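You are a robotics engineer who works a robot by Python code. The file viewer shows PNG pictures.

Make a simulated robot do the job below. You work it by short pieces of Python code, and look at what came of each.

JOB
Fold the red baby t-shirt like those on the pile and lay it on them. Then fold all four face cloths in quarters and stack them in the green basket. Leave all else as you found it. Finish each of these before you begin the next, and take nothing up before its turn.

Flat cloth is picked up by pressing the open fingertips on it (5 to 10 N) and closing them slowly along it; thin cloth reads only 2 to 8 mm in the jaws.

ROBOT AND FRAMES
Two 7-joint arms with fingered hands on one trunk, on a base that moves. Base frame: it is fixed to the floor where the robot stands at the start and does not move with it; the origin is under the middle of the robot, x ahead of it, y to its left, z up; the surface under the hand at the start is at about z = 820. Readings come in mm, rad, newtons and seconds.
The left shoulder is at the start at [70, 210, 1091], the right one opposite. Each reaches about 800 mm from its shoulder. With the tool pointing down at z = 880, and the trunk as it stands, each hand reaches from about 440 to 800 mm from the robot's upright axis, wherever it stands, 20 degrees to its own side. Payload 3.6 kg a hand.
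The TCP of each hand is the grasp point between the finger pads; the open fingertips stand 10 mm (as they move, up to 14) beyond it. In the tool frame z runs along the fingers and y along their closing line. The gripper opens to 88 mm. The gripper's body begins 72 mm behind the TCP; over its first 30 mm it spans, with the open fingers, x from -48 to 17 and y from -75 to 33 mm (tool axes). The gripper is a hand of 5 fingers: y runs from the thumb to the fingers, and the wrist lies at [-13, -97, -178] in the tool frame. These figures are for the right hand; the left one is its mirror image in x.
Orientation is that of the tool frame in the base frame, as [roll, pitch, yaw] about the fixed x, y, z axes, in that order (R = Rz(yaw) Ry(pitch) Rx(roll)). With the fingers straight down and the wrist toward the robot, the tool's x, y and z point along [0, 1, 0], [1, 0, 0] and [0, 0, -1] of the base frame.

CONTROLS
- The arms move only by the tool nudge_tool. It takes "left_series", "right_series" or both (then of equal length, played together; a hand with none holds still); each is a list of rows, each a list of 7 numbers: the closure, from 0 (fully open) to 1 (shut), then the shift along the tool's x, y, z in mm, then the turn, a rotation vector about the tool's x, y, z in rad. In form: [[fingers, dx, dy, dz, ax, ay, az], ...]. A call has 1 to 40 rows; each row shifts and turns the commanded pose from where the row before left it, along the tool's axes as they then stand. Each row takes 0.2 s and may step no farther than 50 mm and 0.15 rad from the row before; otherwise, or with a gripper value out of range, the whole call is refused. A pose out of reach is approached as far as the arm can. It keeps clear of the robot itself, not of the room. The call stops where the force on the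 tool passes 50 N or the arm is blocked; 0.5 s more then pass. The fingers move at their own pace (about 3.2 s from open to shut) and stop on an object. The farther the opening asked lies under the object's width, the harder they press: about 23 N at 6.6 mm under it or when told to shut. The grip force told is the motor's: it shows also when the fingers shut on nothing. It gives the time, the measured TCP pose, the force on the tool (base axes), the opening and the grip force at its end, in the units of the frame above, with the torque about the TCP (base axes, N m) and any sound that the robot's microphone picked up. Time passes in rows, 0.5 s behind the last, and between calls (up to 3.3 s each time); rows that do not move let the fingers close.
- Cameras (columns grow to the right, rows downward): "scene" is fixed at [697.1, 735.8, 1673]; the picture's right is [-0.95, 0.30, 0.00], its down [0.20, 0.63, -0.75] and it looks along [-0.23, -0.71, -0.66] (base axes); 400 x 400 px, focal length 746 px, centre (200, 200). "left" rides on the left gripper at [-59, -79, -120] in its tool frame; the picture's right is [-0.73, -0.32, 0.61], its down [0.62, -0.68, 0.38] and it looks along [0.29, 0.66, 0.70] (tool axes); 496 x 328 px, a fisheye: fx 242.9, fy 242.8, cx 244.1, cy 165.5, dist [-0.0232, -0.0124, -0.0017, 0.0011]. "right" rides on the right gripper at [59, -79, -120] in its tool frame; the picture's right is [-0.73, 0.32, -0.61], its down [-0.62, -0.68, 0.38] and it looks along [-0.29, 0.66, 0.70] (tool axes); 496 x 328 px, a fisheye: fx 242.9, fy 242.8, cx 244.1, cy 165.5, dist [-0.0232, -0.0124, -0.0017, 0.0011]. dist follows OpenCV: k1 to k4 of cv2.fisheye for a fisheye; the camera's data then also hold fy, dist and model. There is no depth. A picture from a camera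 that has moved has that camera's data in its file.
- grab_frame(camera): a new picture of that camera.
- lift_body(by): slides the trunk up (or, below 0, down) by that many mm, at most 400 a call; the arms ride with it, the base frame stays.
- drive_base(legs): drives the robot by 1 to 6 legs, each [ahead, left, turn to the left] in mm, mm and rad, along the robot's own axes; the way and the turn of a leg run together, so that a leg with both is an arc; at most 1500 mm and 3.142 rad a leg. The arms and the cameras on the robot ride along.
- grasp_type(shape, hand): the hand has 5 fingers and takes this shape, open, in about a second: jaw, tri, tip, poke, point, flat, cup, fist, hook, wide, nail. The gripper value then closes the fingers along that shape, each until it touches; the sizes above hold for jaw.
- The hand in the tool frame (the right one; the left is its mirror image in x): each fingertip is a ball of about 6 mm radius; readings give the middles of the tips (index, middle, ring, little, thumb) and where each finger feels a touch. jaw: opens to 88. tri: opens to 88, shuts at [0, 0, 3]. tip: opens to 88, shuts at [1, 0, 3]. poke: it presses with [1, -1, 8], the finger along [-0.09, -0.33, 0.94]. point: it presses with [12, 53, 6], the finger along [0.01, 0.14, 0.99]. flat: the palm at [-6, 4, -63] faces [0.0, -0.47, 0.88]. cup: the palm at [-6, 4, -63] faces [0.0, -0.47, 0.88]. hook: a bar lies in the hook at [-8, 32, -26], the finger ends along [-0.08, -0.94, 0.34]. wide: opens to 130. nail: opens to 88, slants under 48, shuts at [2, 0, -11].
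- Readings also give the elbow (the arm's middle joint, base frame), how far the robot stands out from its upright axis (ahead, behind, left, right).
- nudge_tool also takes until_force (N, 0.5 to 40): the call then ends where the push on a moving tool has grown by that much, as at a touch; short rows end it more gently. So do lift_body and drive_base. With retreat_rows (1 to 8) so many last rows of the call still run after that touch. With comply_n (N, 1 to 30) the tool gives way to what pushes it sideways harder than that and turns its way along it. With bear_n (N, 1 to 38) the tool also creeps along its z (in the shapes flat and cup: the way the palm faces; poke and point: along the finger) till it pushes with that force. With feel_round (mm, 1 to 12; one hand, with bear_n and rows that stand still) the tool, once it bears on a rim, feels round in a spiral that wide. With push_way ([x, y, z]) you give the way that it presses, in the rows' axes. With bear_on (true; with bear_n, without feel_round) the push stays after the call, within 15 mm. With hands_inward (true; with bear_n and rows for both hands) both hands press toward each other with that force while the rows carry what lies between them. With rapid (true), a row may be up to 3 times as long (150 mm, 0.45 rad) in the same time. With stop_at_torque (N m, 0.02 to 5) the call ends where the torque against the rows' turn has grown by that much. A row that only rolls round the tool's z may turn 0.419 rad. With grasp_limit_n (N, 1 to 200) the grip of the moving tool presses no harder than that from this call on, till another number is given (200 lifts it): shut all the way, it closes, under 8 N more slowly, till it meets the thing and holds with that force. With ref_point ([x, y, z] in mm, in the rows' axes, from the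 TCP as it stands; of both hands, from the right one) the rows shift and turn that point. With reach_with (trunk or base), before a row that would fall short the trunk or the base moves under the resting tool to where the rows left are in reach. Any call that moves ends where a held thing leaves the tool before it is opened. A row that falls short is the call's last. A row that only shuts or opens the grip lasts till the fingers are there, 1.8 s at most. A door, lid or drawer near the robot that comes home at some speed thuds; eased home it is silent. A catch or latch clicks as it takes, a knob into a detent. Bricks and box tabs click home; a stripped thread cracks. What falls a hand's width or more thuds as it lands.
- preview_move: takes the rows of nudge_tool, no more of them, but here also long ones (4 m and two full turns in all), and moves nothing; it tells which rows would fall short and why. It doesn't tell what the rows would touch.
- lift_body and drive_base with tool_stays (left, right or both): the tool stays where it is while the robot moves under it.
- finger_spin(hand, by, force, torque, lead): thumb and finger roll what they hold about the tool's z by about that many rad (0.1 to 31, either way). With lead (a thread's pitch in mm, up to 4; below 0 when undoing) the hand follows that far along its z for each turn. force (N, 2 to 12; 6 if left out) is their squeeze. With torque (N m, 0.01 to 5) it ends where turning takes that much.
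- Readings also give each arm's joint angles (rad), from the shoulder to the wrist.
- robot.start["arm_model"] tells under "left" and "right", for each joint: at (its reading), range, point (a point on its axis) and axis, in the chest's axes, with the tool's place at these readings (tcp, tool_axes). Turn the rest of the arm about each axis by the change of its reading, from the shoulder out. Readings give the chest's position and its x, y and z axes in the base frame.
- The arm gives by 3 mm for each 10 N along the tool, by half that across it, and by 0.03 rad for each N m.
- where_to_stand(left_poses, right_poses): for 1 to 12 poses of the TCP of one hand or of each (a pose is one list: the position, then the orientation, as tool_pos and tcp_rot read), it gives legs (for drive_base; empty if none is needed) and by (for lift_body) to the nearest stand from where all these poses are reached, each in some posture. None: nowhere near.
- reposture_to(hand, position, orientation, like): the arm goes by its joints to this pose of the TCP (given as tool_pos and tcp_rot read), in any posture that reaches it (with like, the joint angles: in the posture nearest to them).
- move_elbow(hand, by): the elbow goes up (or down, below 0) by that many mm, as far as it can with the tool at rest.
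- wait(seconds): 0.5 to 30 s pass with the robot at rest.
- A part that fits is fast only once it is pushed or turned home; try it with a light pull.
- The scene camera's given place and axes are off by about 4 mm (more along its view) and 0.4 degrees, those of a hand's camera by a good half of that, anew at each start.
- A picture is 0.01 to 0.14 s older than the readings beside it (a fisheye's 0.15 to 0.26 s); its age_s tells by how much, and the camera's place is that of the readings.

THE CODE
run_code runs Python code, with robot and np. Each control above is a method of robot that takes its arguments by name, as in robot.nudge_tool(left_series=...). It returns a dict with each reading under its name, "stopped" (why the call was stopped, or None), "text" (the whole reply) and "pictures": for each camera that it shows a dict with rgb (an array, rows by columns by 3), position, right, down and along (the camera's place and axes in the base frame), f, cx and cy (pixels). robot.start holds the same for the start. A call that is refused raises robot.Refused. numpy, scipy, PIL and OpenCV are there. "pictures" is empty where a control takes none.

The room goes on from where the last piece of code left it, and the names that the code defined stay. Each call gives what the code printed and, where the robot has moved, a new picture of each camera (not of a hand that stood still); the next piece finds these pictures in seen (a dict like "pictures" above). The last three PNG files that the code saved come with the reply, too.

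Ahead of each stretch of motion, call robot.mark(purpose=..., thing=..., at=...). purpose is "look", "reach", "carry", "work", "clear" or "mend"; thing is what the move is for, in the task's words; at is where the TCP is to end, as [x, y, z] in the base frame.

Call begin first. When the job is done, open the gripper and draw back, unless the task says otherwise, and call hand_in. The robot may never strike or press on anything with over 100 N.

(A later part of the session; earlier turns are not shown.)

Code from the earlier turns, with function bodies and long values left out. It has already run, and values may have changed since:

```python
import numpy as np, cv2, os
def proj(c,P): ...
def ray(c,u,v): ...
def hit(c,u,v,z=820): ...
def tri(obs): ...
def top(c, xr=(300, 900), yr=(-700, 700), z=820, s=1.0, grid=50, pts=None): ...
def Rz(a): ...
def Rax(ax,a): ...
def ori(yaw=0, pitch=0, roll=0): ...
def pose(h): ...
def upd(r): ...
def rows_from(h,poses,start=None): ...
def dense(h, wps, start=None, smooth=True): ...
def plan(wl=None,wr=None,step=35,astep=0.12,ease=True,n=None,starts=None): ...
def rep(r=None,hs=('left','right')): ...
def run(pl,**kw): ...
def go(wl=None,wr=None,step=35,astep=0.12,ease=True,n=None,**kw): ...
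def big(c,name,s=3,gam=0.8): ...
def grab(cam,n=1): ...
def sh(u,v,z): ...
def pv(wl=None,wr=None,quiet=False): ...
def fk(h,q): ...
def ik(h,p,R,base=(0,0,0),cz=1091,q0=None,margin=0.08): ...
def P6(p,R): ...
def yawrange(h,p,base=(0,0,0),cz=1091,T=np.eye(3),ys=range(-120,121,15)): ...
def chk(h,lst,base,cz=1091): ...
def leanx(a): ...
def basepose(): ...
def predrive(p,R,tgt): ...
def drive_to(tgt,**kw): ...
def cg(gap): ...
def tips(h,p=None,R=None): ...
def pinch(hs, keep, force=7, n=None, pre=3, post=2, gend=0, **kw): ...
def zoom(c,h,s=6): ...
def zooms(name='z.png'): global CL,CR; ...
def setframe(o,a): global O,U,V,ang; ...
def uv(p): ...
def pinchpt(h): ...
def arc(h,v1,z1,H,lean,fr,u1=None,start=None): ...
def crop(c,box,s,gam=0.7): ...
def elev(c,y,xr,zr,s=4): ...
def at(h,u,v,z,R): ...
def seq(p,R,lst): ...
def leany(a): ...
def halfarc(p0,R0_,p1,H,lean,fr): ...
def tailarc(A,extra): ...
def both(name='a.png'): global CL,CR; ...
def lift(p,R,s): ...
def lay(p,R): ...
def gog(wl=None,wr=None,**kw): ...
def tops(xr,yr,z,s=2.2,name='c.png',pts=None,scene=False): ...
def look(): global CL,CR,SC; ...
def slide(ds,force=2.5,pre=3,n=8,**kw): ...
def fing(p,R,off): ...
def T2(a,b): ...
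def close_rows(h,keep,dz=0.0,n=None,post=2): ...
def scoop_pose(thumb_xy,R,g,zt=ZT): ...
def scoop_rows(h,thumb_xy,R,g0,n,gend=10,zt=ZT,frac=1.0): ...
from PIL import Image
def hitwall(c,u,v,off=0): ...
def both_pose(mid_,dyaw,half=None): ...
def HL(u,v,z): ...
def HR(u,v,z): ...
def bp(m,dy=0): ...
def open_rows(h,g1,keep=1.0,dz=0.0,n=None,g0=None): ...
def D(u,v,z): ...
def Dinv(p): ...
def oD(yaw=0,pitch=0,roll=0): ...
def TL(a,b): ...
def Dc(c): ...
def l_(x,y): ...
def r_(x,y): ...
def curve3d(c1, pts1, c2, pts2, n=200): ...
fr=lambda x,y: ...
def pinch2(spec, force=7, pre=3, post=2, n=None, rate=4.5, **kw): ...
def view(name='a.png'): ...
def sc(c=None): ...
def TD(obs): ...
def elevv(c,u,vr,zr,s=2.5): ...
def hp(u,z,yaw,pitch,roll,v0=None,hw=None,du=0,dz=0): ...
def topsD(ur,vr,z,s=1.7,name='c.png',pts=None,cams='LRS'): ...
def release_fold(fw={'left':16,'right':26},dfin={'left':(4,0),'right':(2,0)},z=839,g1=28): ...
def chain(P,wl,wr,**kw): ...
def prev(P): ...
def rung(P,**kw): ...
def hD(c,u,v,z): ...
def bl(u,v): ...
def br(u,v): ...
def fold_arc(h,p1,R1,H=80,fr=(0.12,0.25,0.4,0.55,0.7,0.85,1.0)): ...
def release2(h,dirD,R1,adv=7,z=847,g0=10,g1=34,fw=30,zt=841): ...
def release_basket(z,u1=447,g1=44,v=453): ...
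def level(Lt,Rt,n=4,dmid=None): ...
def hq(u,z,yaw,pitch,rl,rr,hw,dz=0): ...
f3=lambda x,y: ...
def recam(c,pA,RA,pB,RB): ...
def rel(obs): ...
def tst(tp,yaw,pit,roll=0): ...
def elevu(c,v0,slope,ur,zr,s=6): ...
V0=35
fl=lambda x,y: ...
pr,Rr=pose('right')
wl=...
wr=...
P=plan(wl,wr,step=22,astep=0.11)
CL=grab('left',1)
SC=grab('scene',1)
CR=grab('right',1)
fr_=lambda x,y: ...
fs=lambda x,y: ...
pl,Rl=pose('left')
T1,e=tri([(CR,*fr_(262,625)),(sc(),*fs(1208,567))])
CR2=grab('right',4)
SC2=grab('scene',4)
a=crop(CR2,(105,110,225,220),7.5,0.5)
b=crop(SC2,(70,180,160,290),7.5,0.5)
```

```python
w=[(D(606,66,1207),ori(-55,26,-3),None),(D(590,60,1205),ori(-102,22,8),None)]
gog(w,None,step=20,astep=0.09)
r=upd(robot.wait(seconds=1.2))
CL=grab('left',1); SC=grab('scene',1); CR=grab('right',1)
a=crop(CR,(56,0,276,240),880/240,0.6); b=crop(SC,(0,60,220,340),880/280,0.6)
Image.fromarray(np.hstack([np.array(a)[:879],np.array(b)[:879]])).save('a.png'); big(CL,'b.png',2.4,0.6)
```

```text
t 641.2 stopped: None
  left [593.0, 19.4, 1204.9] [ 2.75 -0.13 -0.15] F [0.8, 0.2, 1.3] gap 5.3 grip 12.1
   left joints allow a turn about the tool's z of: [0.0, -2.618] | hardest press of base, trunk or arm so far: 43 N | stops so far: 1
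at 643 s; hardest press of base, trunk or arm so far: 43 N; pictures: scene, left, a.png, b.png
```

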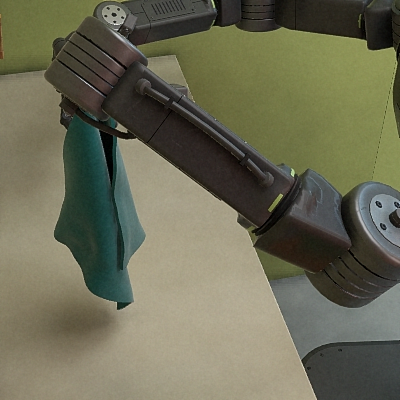

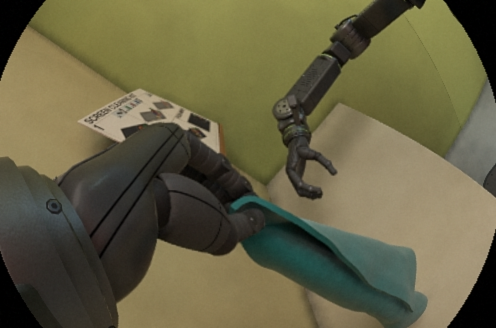

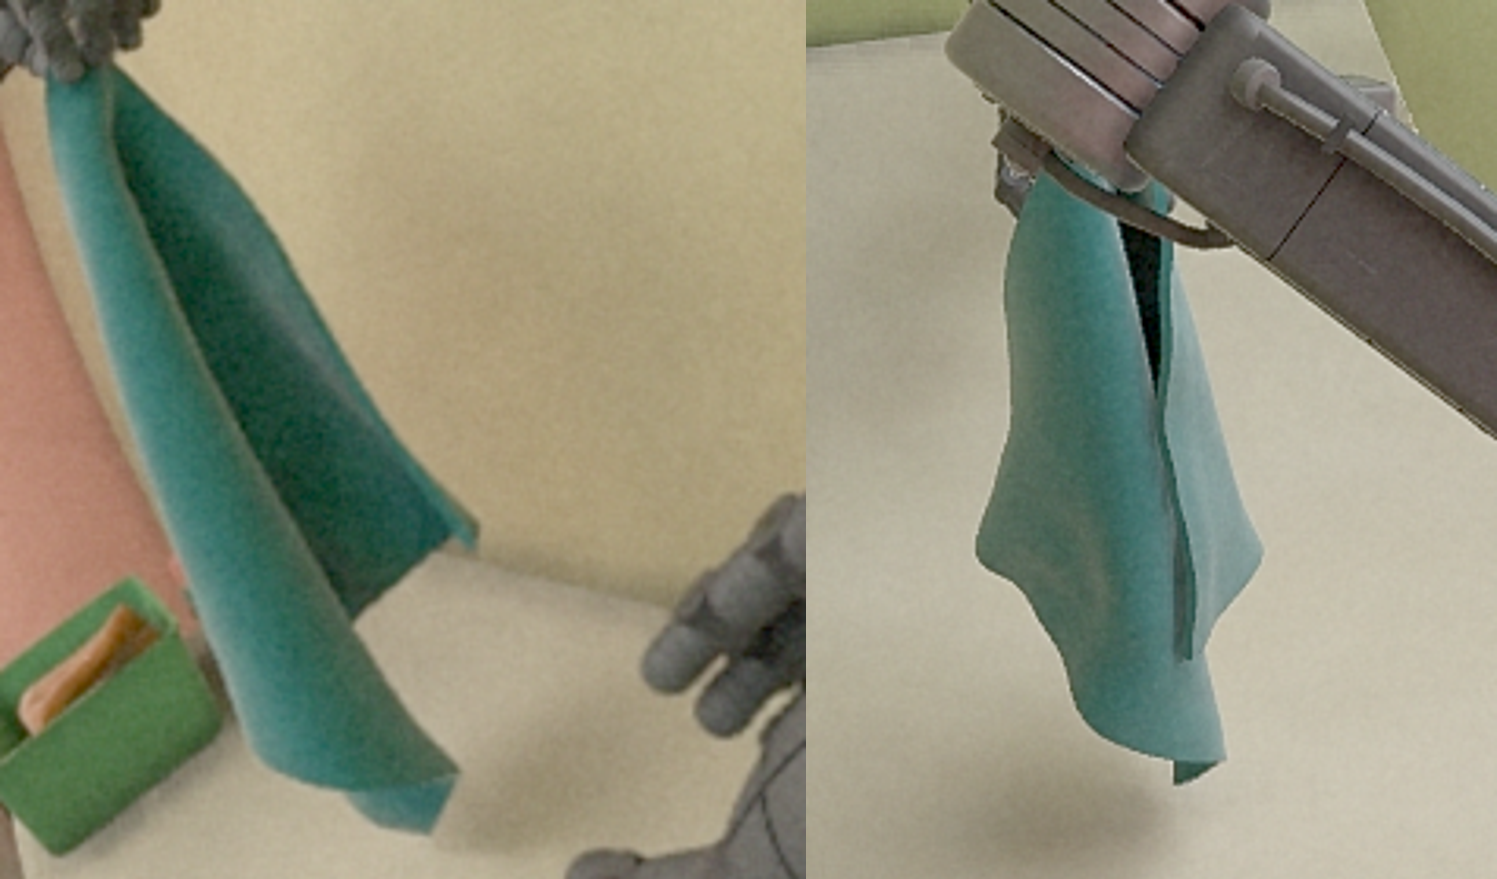

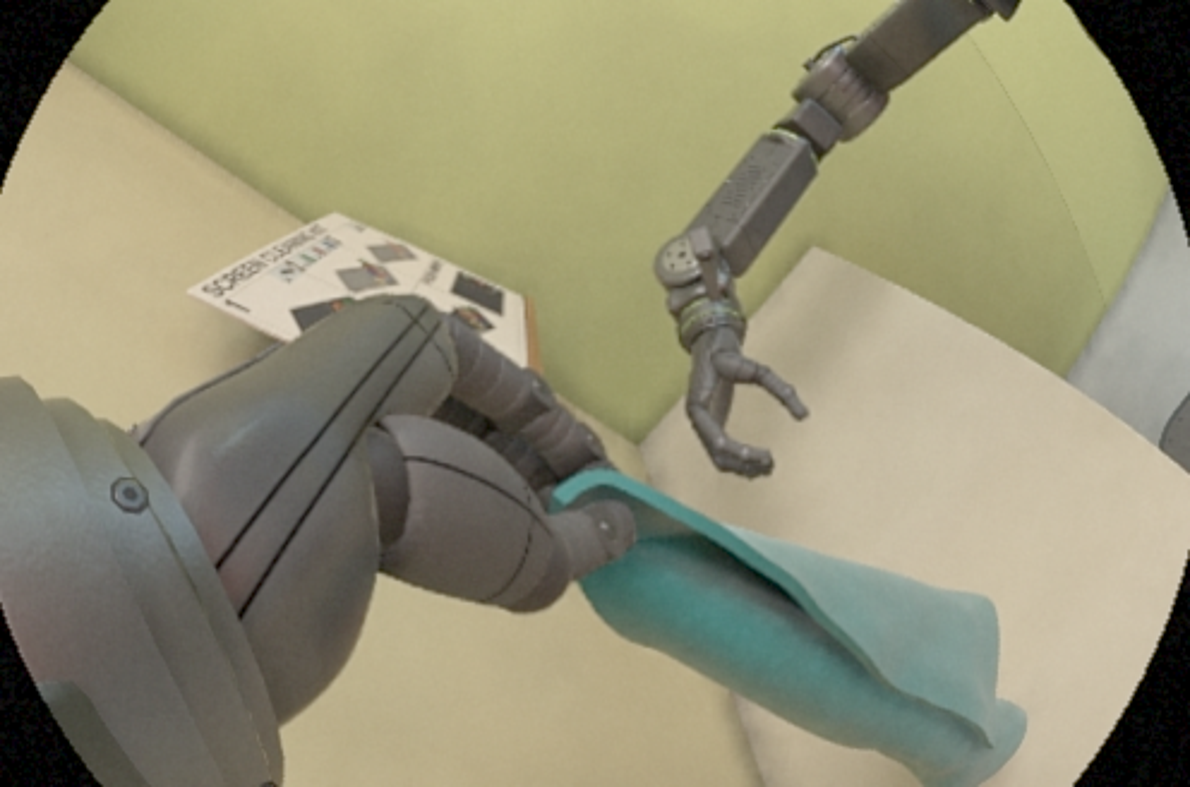

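```python
look()
big(CR,'a.png',3); big(SC,'b.png',3); big(CL,'c.png',3)
print(pose('left'),pose('right'))
```

```text
(array([ 592.9,   19.5, 1204.7]), array([[ 0.97985017, -0.18989333,  0.06192066],
       [-0.15109794, -0.90748209, -0.39197663],
       [ 0.13062564,  0.37472228, -0.91788897]])) (array([ 558.4, -214.5,  994.8]), array([[-0.2478499 ,  0.95649072, -0.15393481],
       [ 0.45025175,  0.25441541,  0.85588911],
       [ 0.85781338,  0.14282261, -0.49371845]]))
at 643 s; hardest press of base, trunk or arm so far: 43 N; pictures: a.png, b.png, c.png
```

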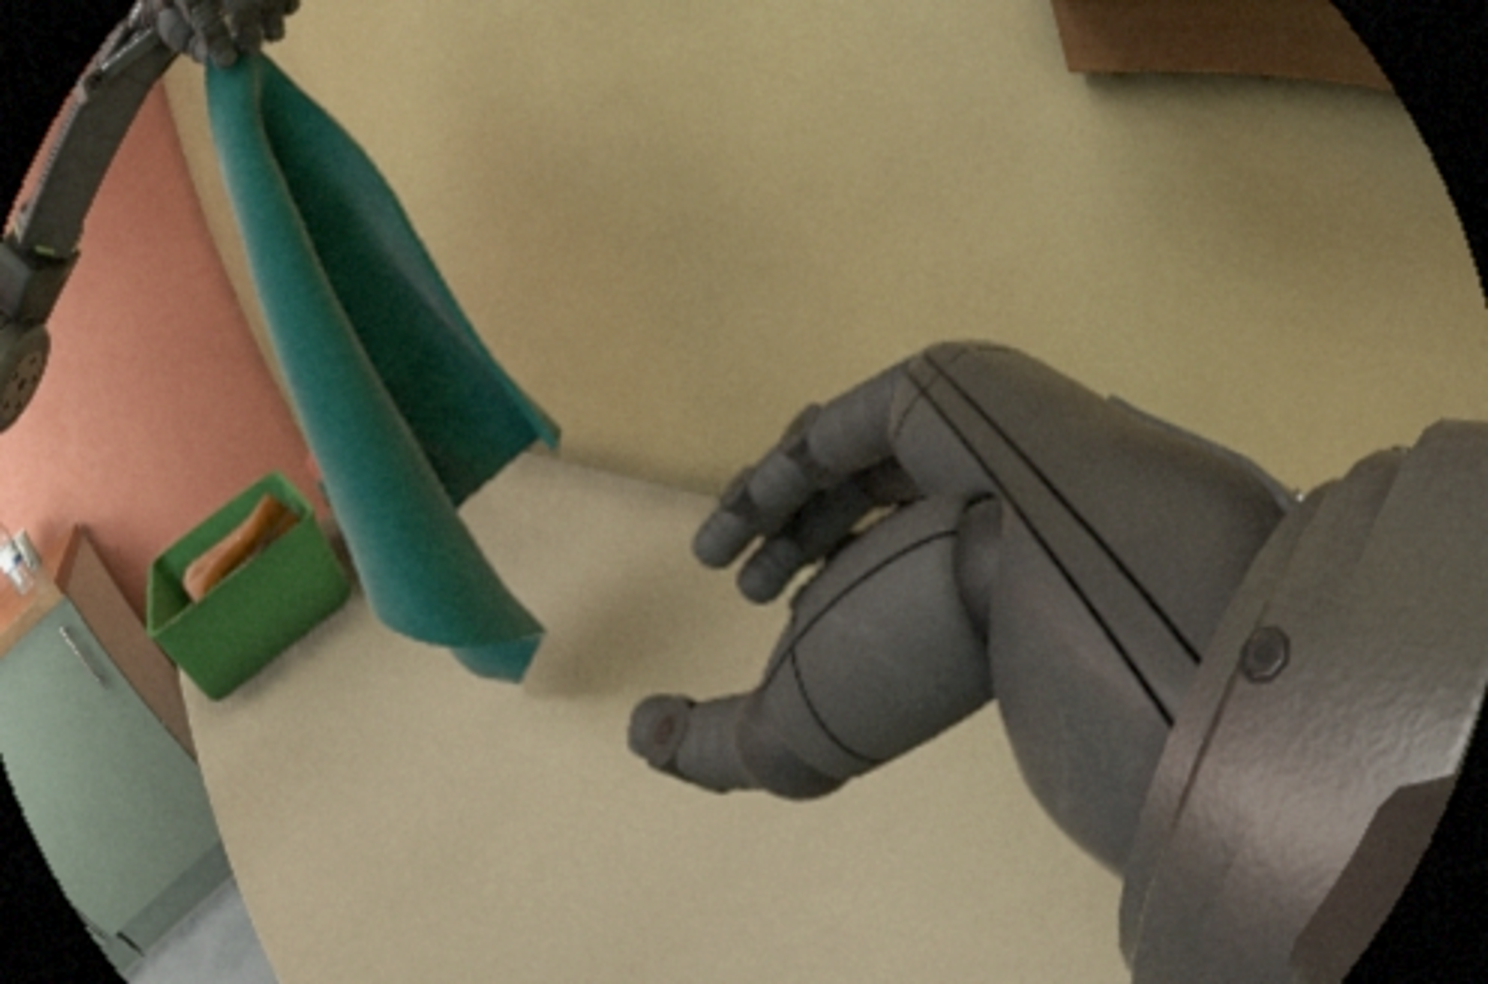

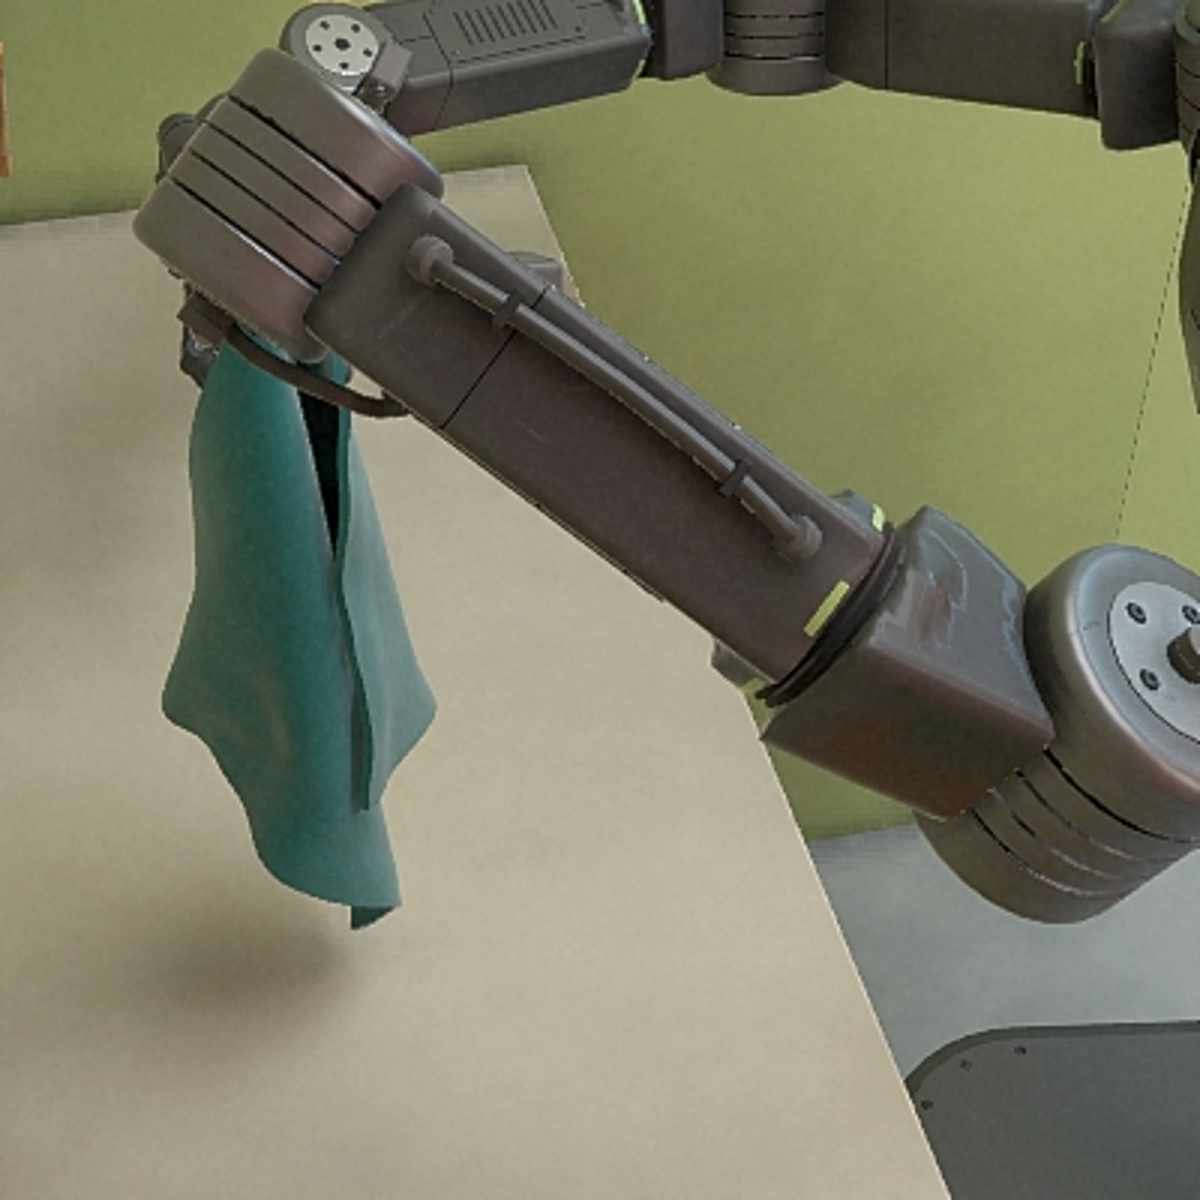

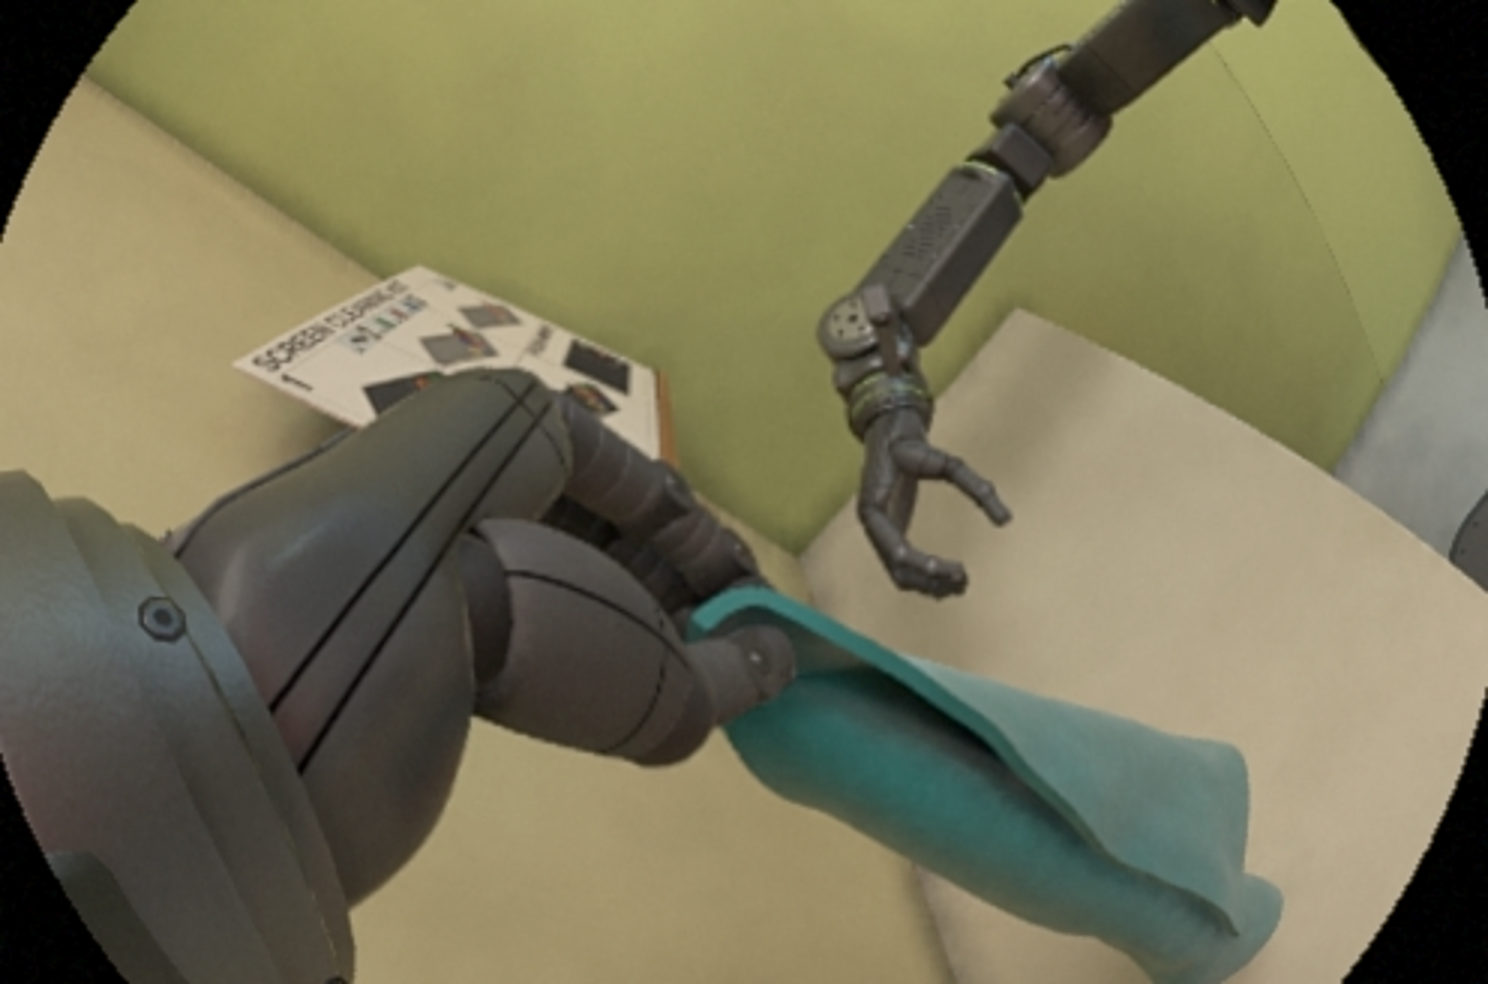

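```python
CR=grab('right',4); SC=grab('scene',4)
crop(CR,(120,80,220,190),10,0.6).save('a.png')
crop(SC,(40,180,160,320),8,0.7).save('b.png')
for a,b in [((186,149),(55,237)),((186,143),(54,233)),((181,146),(56,240))]:
    print(tri([(CR,*a),(sc(),*b)]))
print(tri([(CR,174,227),(sc(),118,309)]))
print(tri([(CR,181,211),(sc(),133,302)]))
print(CR['position'],sc()['position'])
```

```text
(array([660.58660951, -17.29268341, 961.76883398]), [0.6, 0.6])
(array([662.40158044, -18.18380011, 969.78339917]), [1.1, 1.1])
(array([660.59388461,  -6.75346569, 966.08129081]), [0.4, 0.4])
(array([593.83761795,  26.40705541, 837.19506659]), [0.7, 0.7])
(array([595.27281241,  25.81426017, 855.28996704]), [25.0, 25.0])
[ 486.3 -311.5 1093.5] [ 692.6  731.3 1673. ]
at 643 s; hardest press of base, trunk or arm so far: 43 N; pictures: a.png, b.png
```

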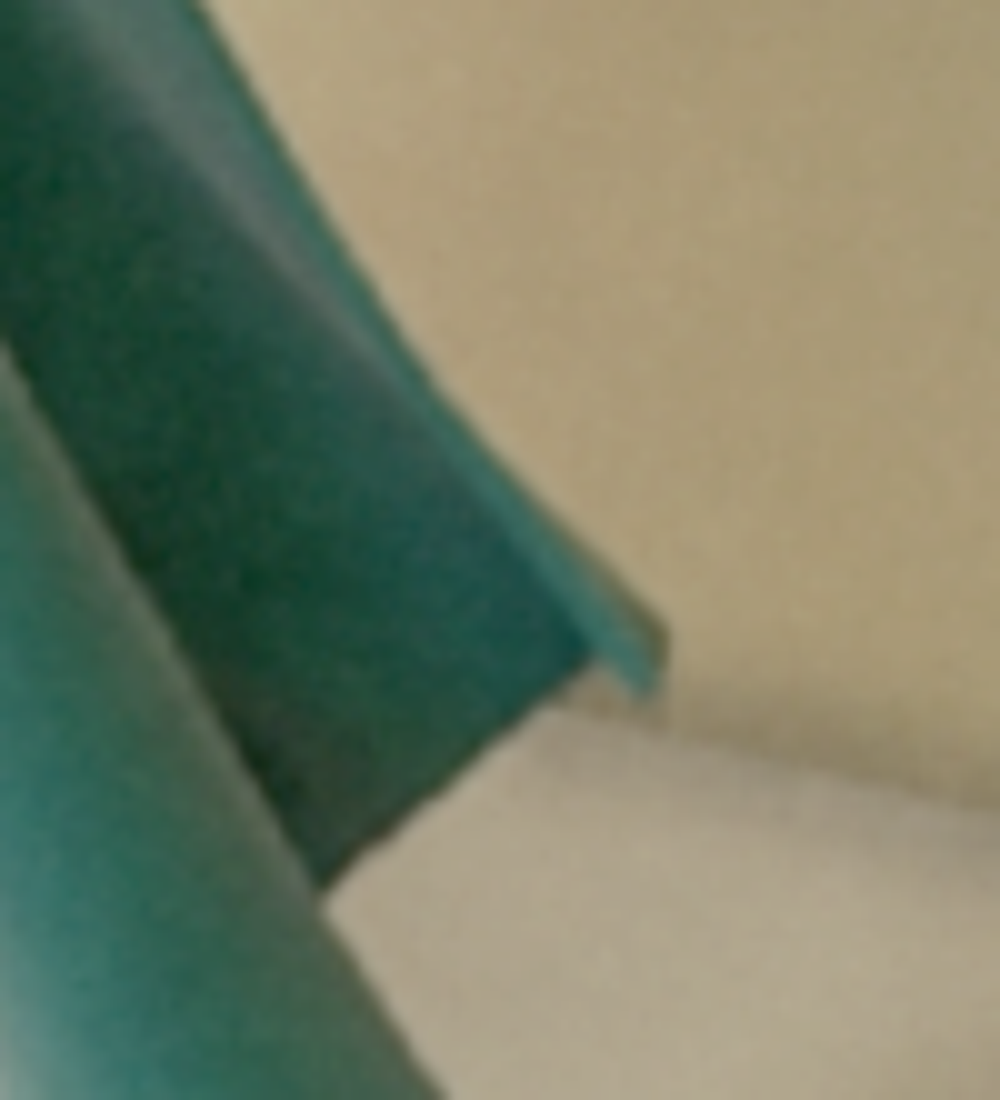

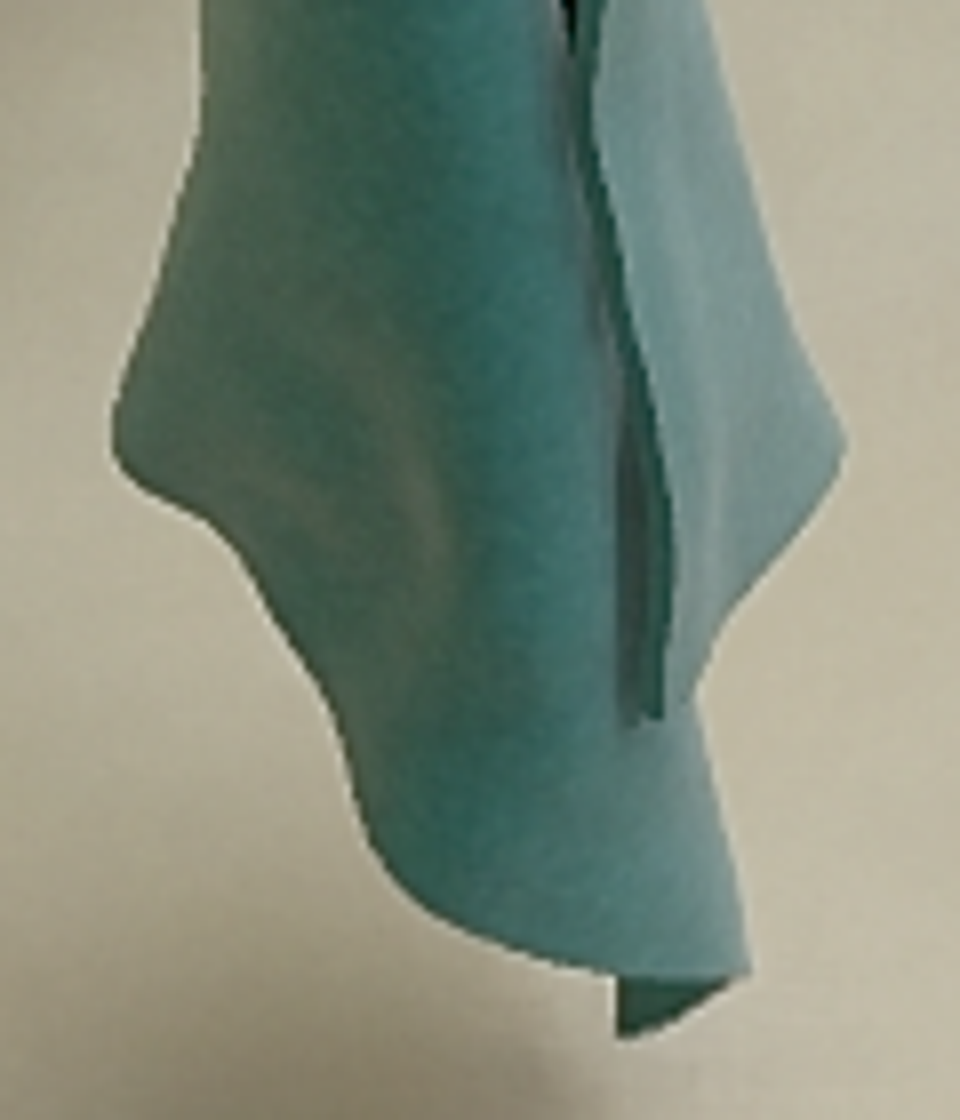

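```python
CR0=CR; SC0=SC
Rg=ori(0,8,78); print(Rg.round(2))
tip=np.array([652,-33,968.])
pre=tip-58*Rg[:,2]
print(pre, pre+Rg@np.array([-13,-97,-178]))
robot.mark(purpose='reach',thing='second corner of the teal face cloth',at=[float(x) for x in tip])
gog(None,[(pre,Rg,cg(40))])
look()
big(CR,'a.png',3); big(SC,'b.png',3)
```

```text
[[-0.14  0.99  0.03]
 [ 0.21  0.    0.98]
 [ 0.97  0.14 -0.21]]
[650.32172855 -89.73256084 979.9415219 ] [ 550.88488251 -266.54568575  990.49768166]
t 644.6 stopped: None
  right [650.7, -89.5, 979.7] [ 2.56 -1.32  2.14] F [4.2, -1.4, -1.1] gap 38.9 grip 0.0
   right joints allow a turn about the tool's z of: [1.396, -0.698] | hardest press of base, trunk or arm so far: 43 N | stops so far: 1
at 645 s; hardest press of base, trunk or arm so far: 43 N; pictures: scene, right, a.png, b.png
```

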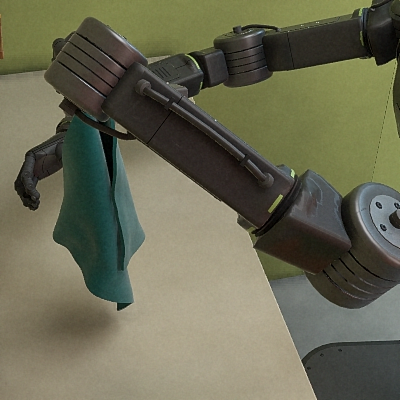

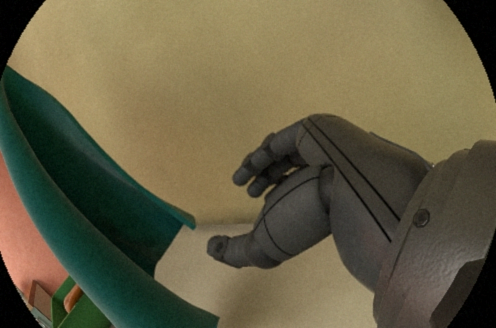

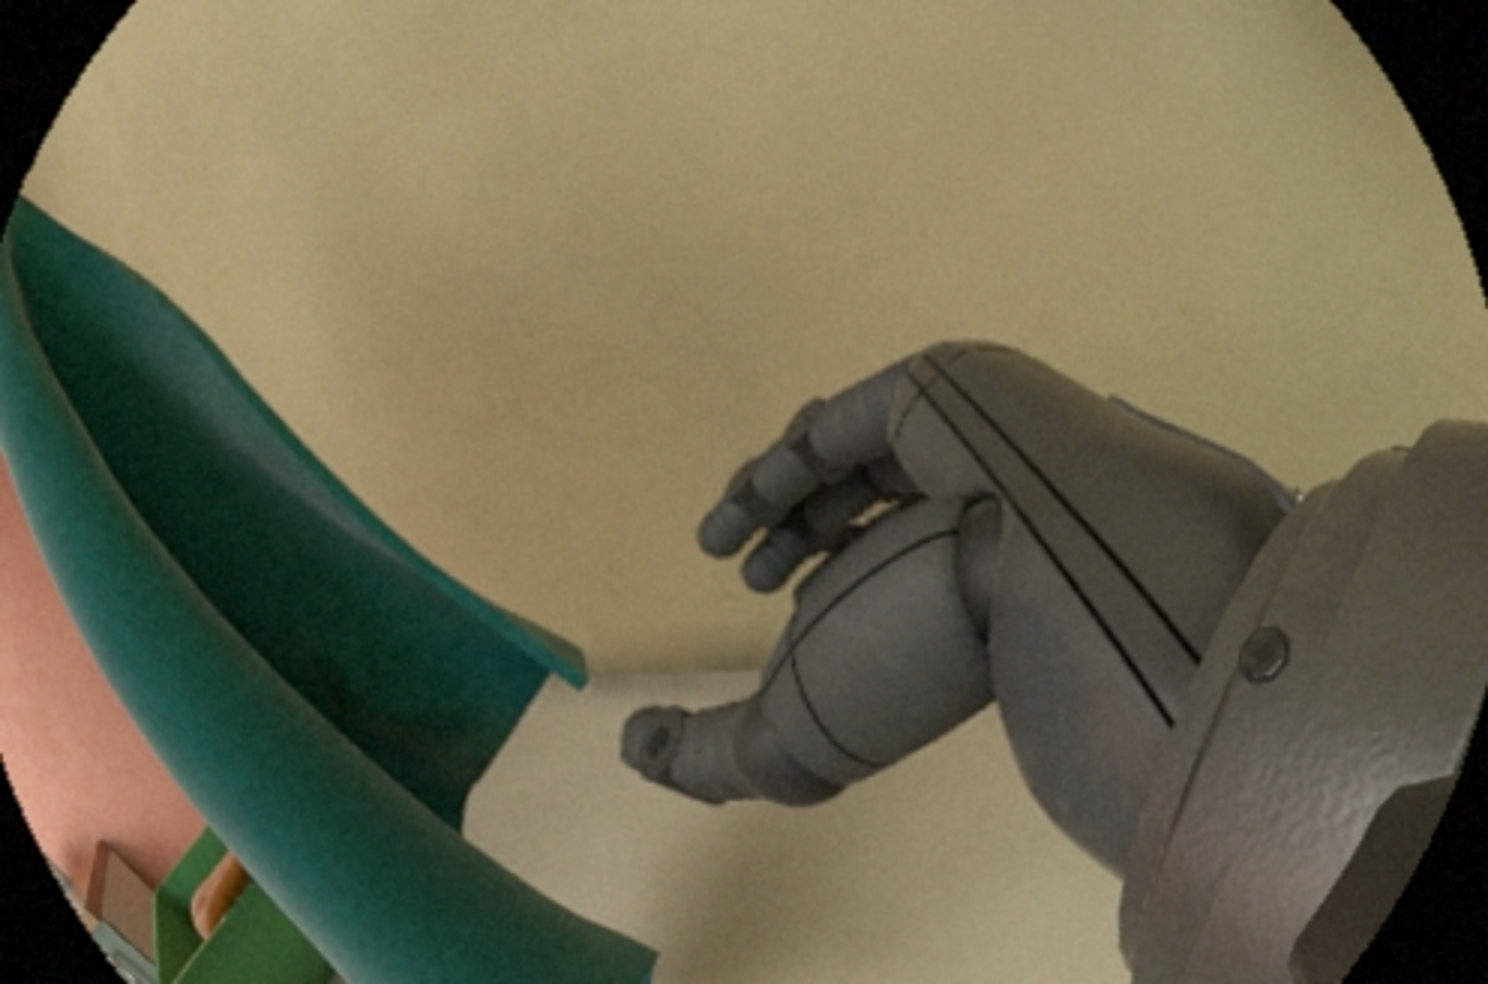

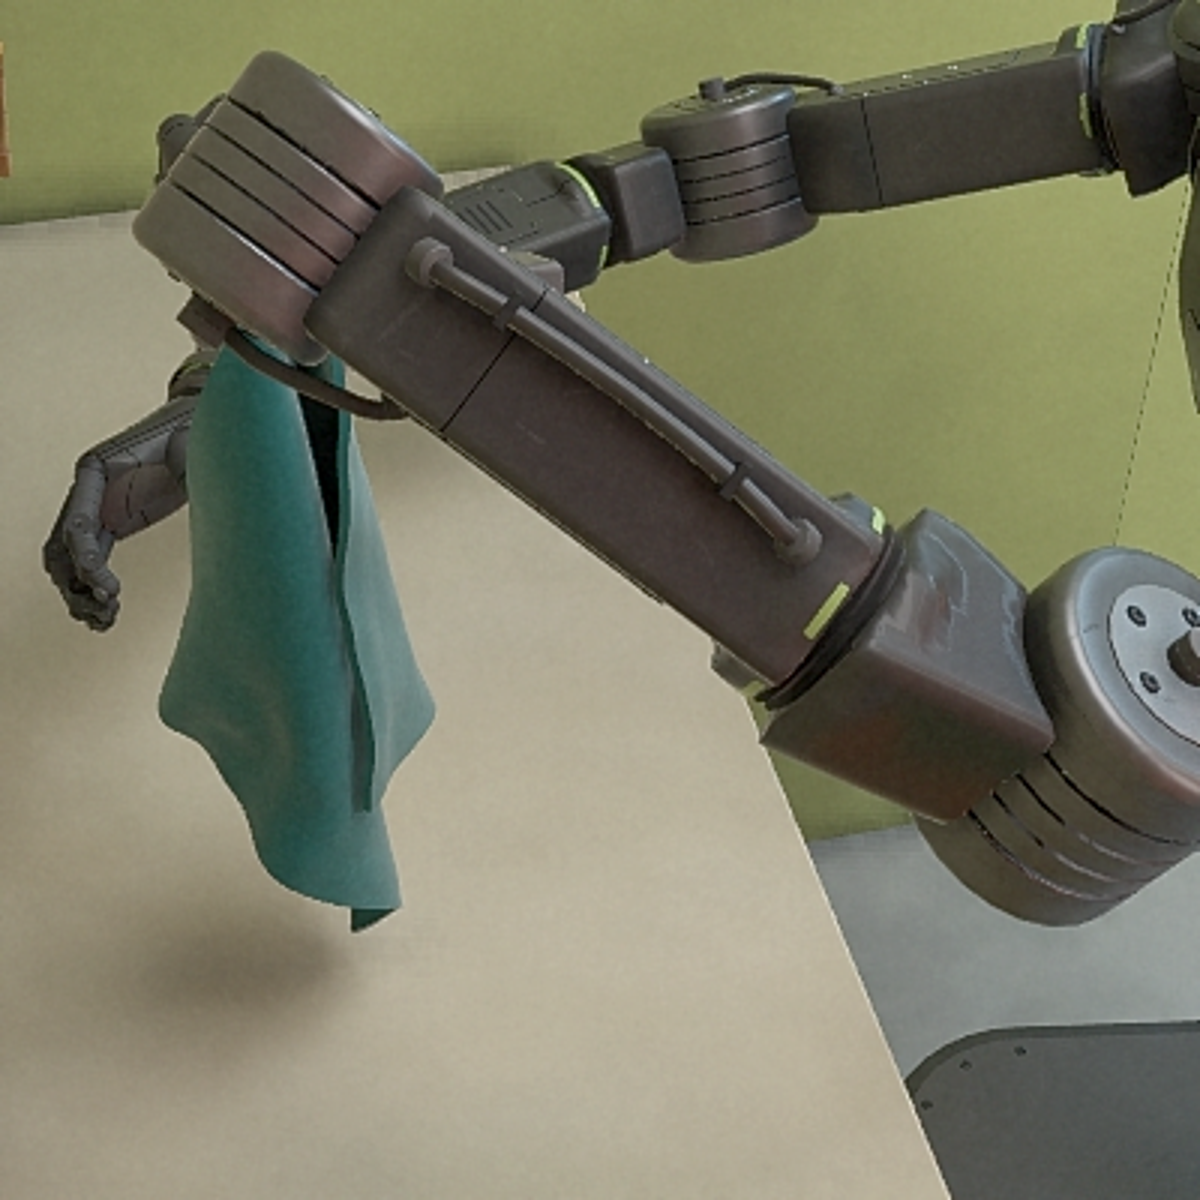

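```python
CR=grab('right',4)
crop(CR,(110,150,230,280),8,0.55).save('a.png')
print(CR['position'])
print('tip',tri([(CR0,185,149.5),(CR,194.3,229.3)]))
print('bend',tri([(CR0,186.7,143.5),(CR,193.5,217)]), tri([(CR,193.5,217),(sc(),53.5,234)]))
# epipolar of scene hem points
for s in [(54,237),(58,241),(66,245),(74,256),(81,268),(87,286)]:
    c=sc(); d=ray(c,*s); ts=np.linspace(950,1150,9)
    P=c['position']+ts[:,None]*d
    print(s,[(tuple(p.round(0).astype(int)),tuple(q.round(0).astype(int))) for p,q in zip(P[2:7],proj(CR,P)[2:7])])
```

```text
[ 560.9 -195.2 1050.6]
tip (array([646.30536321, -38.58097463, 971.04245519]), [0.7, 0.7])
bend (array([667.27643039, -14.93282459, 966.89883078]), [0.8, 0.8]) (array([663.91522025, -18.8514549 , 967.99898262]), [1.8, 1.8])
(54, 237) [((np.int64(663), np.int64(6), np.int64(985)), (np.int64(166), np.int64(209))), ((np.int64(663), np.int64(-12), np.int64(968)), (np.int64(188), np.int64(221))), ((np.int64(662), np.int64(-30), np.int64(951)), (np.int64(211), np.int64(233))), ((np.int64(661), np.int64(-48), np.int64(933)), (np.int64(236), np.int64(245))), ((np.int64(660), np.int64(-66), np.int64(916)), (np.int64(262), np.int64(258)))]
(58, 241) [((np.int64(659), np.int64(11), np.int64(980)), (np.int64(165), np.int64(215))), ((np.int64(659), np.int64(-7), np.int64(963)), (np.int64(186), np.int64(227))), ((np.int64(658), np.int64(-25), np.int64(946)), (np.int64(209), np.int64(240))), ((np.int64(657), np.int64(-43), np.int64(929)), (np.int64(233), np.int64(253))), ((np.int64(656), np.int64(-61), np.int64(911)), (np.int64(259), np.int64(265)))]
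(66, 245) [((np.int64(650), np.int64(16), np.int64(975)), (np.int64(160), np.int64(226))), ((np.int64(649), np.int64(-2), np.int64(958)), (np.int64(181), np.int64(238))), ((np.int64(648), np.int64(-20), np.int64(941)), (np.int64(203), np.int64(251))), ((np.int64(647), np.int64(-38), np.int64(923)), (np.int64(227), np.int64(264))), ((np.int64(646), np.int64(-56), np.int64(906)), (np.int64(253), np.int64(277)))]
(74, 256) [((np.int64(643), np.int64(28), np.int64(964)), (np.int64(158), np.int64(239))), ((np.int64(642), np.int64(10), np.int64(946)), (np.int64(178), np.int64(252))), ((np.int64(641), np.int64(-7), np.int64(929)), (np.int64(199), np.int64(265))), ((np.int64(640), np.int64(-25), np.int64(911)), (np.int64(222), np.int64(278))), ((np.int64(638), np.int64(-43), np.int64(893)), (np.int64(245), np.int64(290)))]
(81, 268) [((np.int64(638), np.int64(40), np.int64(952)), (np.int64(157), np.int64(250))), ((np.int64(636), np.int64(23), np.int64(934)), (np.int64(176), np.int64(263))), ((np.int64(635), np.int64(6), np.int64(916)), (np.int64(196), np.int64(276))), ((np.int64(633), np.int64(-11), np.int64(898)), (np.int64(217), np.int64(288))), ((np.int64(632), np.int64(-29), np.int64(880)), (np.int64(239), np.int64(300)))]
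(87, 286) [((np.int64(635), np.int64(59), np.int64(935)), (np.int64(158), np.int64(261))), ((np.int64(633), np.int64(42), np.int64(917)), (np.int64(176), np.int64(273))), ((np.int64(632), np.int64(25), np.int64(898)), (np.int64(194), np.int64(285))), ((np.int64(631), np.int64(8), np.int64(880)), (np.int64(214), np.int64(297))), ((np.int64(629), np.int64(-9), np.int64(861)), (np.int64(234), np.int64(308)))]
at 645 s; hardest press of base, trunk or arm so far: 43 N; pictures: a.png
```

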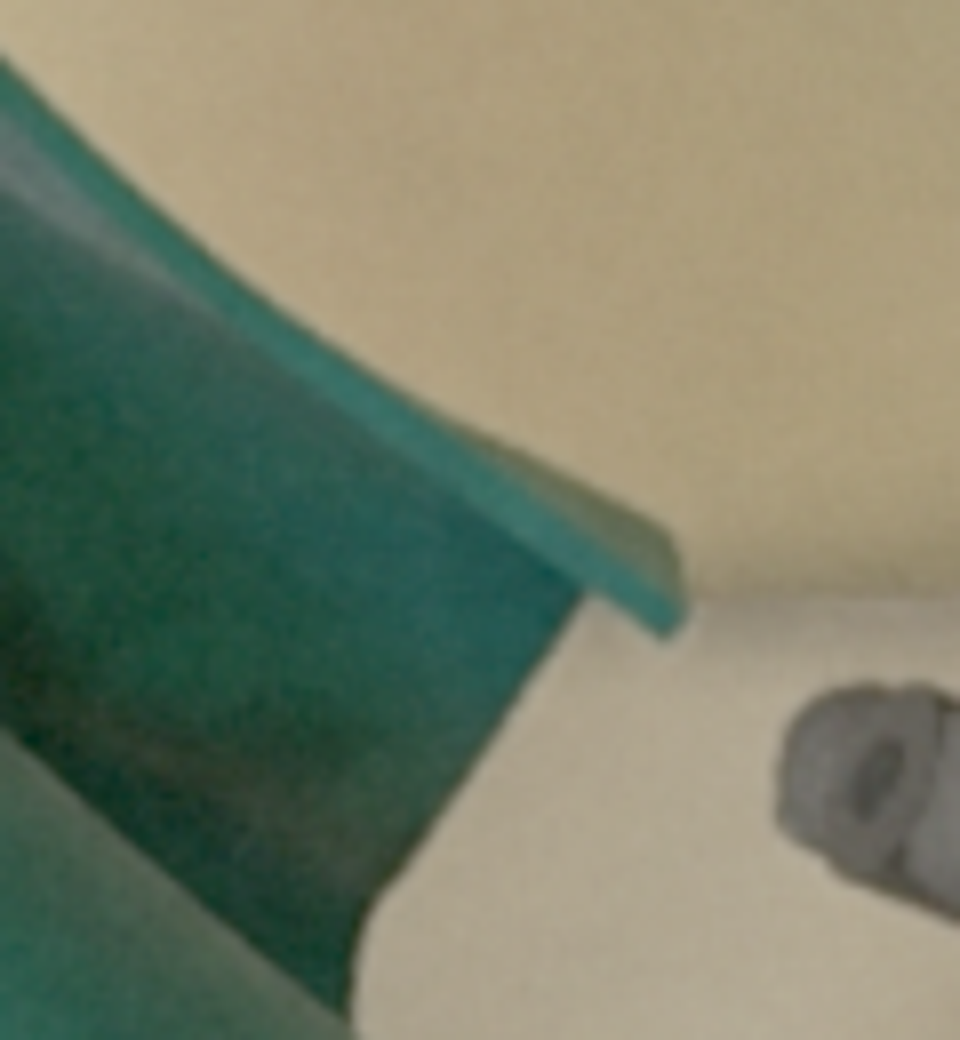

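```python
print(tri([(CR0,181,211),(sc(),145,237)]), tri([(CR0,181,211),(CR,218.5,318)]))
# side edge by two right views (epipolar)
def cross_pts(ca,pa,cb,pb):
    out=[]
    pb=np.array(pb,float); t=np.linspace(0,1,len(pb)); tt=np.linspace(0,1,200)
    B=np.c_[np.interp(tt,t,pb[:,0]),np.interp(tt,t,pb[:,1])]
    for a in pa:
        rs=[tri([(ca,*a),(cb,*b)]) for b in B]; i=int(np.argmin([r[1][0] for r in rs])); out.append((rs[i][0].round(0),rs[i][1]))
    return out
eb=[(194.3,228.5),(183,221),(170,212),(155,203),(140,193),(125,180),(110,162),(95,143),(75,118),(55,99)]
ea=[(185,149),(180,143),(175,137),(170,130.5),(165,124),(160,117),(150,99),(140,81)]
for o in cross_pts(CR0,ea,CR,eb): print(o)
for yaw in (-10,-20):
    R=ori(yaw,8,80); p=np.array([655,-22,984.])
    print(yaw,[ (p+R@np.array(q)).round(0) for q in [(0,-26,2),(0,-45,-20),(0,-57,-50),(5,26,2),(-9,26,3)]], pv(None,[(p,R,None)],quiet=True))
```

```text
(array([560.96554568, -46.86613448, 907.93291179]), [29.7, 29.7]) (array([606.94920658, -13.53109494, 880.17352958]), [0.8, 0.8])
(array([660., -14., 961.]), [0.1, 0.1])
(array([663.,  -3., 969.]), [0.1, 0.1])
(array([666.,  10., 978.]), [0.0, 0.0])
(array([652., -10., 998.]), [0.1, 0.1])
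(array([ 641.,  -23., 1014.]), [0.1, 0.1])
(array([ 636.,  -28., 1027.]), [0.0, 0.0])
(array([ 639.,  -15., 1054.]), [0.0, 0.0])
(array([ 654.,   22., 1081.]), [0.1, 0.1])
-10 [array([630., -16., 980.]), array([607., -34., 981.]), array([590., -60., 985.]), array([680., -24., 992.]), array([682., -25., 978.])] every row is in reach
-20 [array([632., -11., 980.]), array([606., -25., 981.]), array([584., -49., 985.]), array([680., -28., 992.]), array([681., -30., 978.])] every row is in reach
at 645 s; hardest press of base, trunk or arm so far: 43 N; pictures: scene
```

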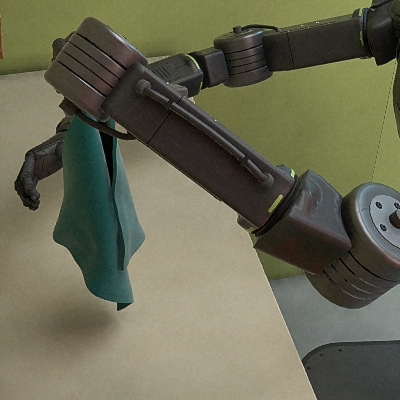

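```python
Rg=ori(-12,8,80); pg=np.array([656,-21,984.])
robot.mark(purpose='reach',thing='second corner of the teal face cloth',at=[float(x) for x in pg])
gog(None,[(pg-35*Rg[:,2]+[-2,0,-4],Rg,None),(pg,Rg,None)],step=25)
CR=grab('right',3); SC=grab('scene',3)
crop(CR,(130,120,330,300),6,0.55).save('a.png'); crop(SC,(0,160,160,320),6,0.7).save('b.png')
```

```text
t 646.4 stopped: None
  right [655.9, -21.2, 984.0] [ 2.46 -1.35  2.03] F [3.8, -1.6, -1.1] gap 38.9 grip 0.0
   right joints allow a turn about the tool's z of: [1.745, -1.047] | hardest press of base, trunk or arm so far: 43 N | stops so far: 1
at 647 s; hardest press of base, trunk or arm so far: 43 N; pictures: scene, right, a.png, b.png
```

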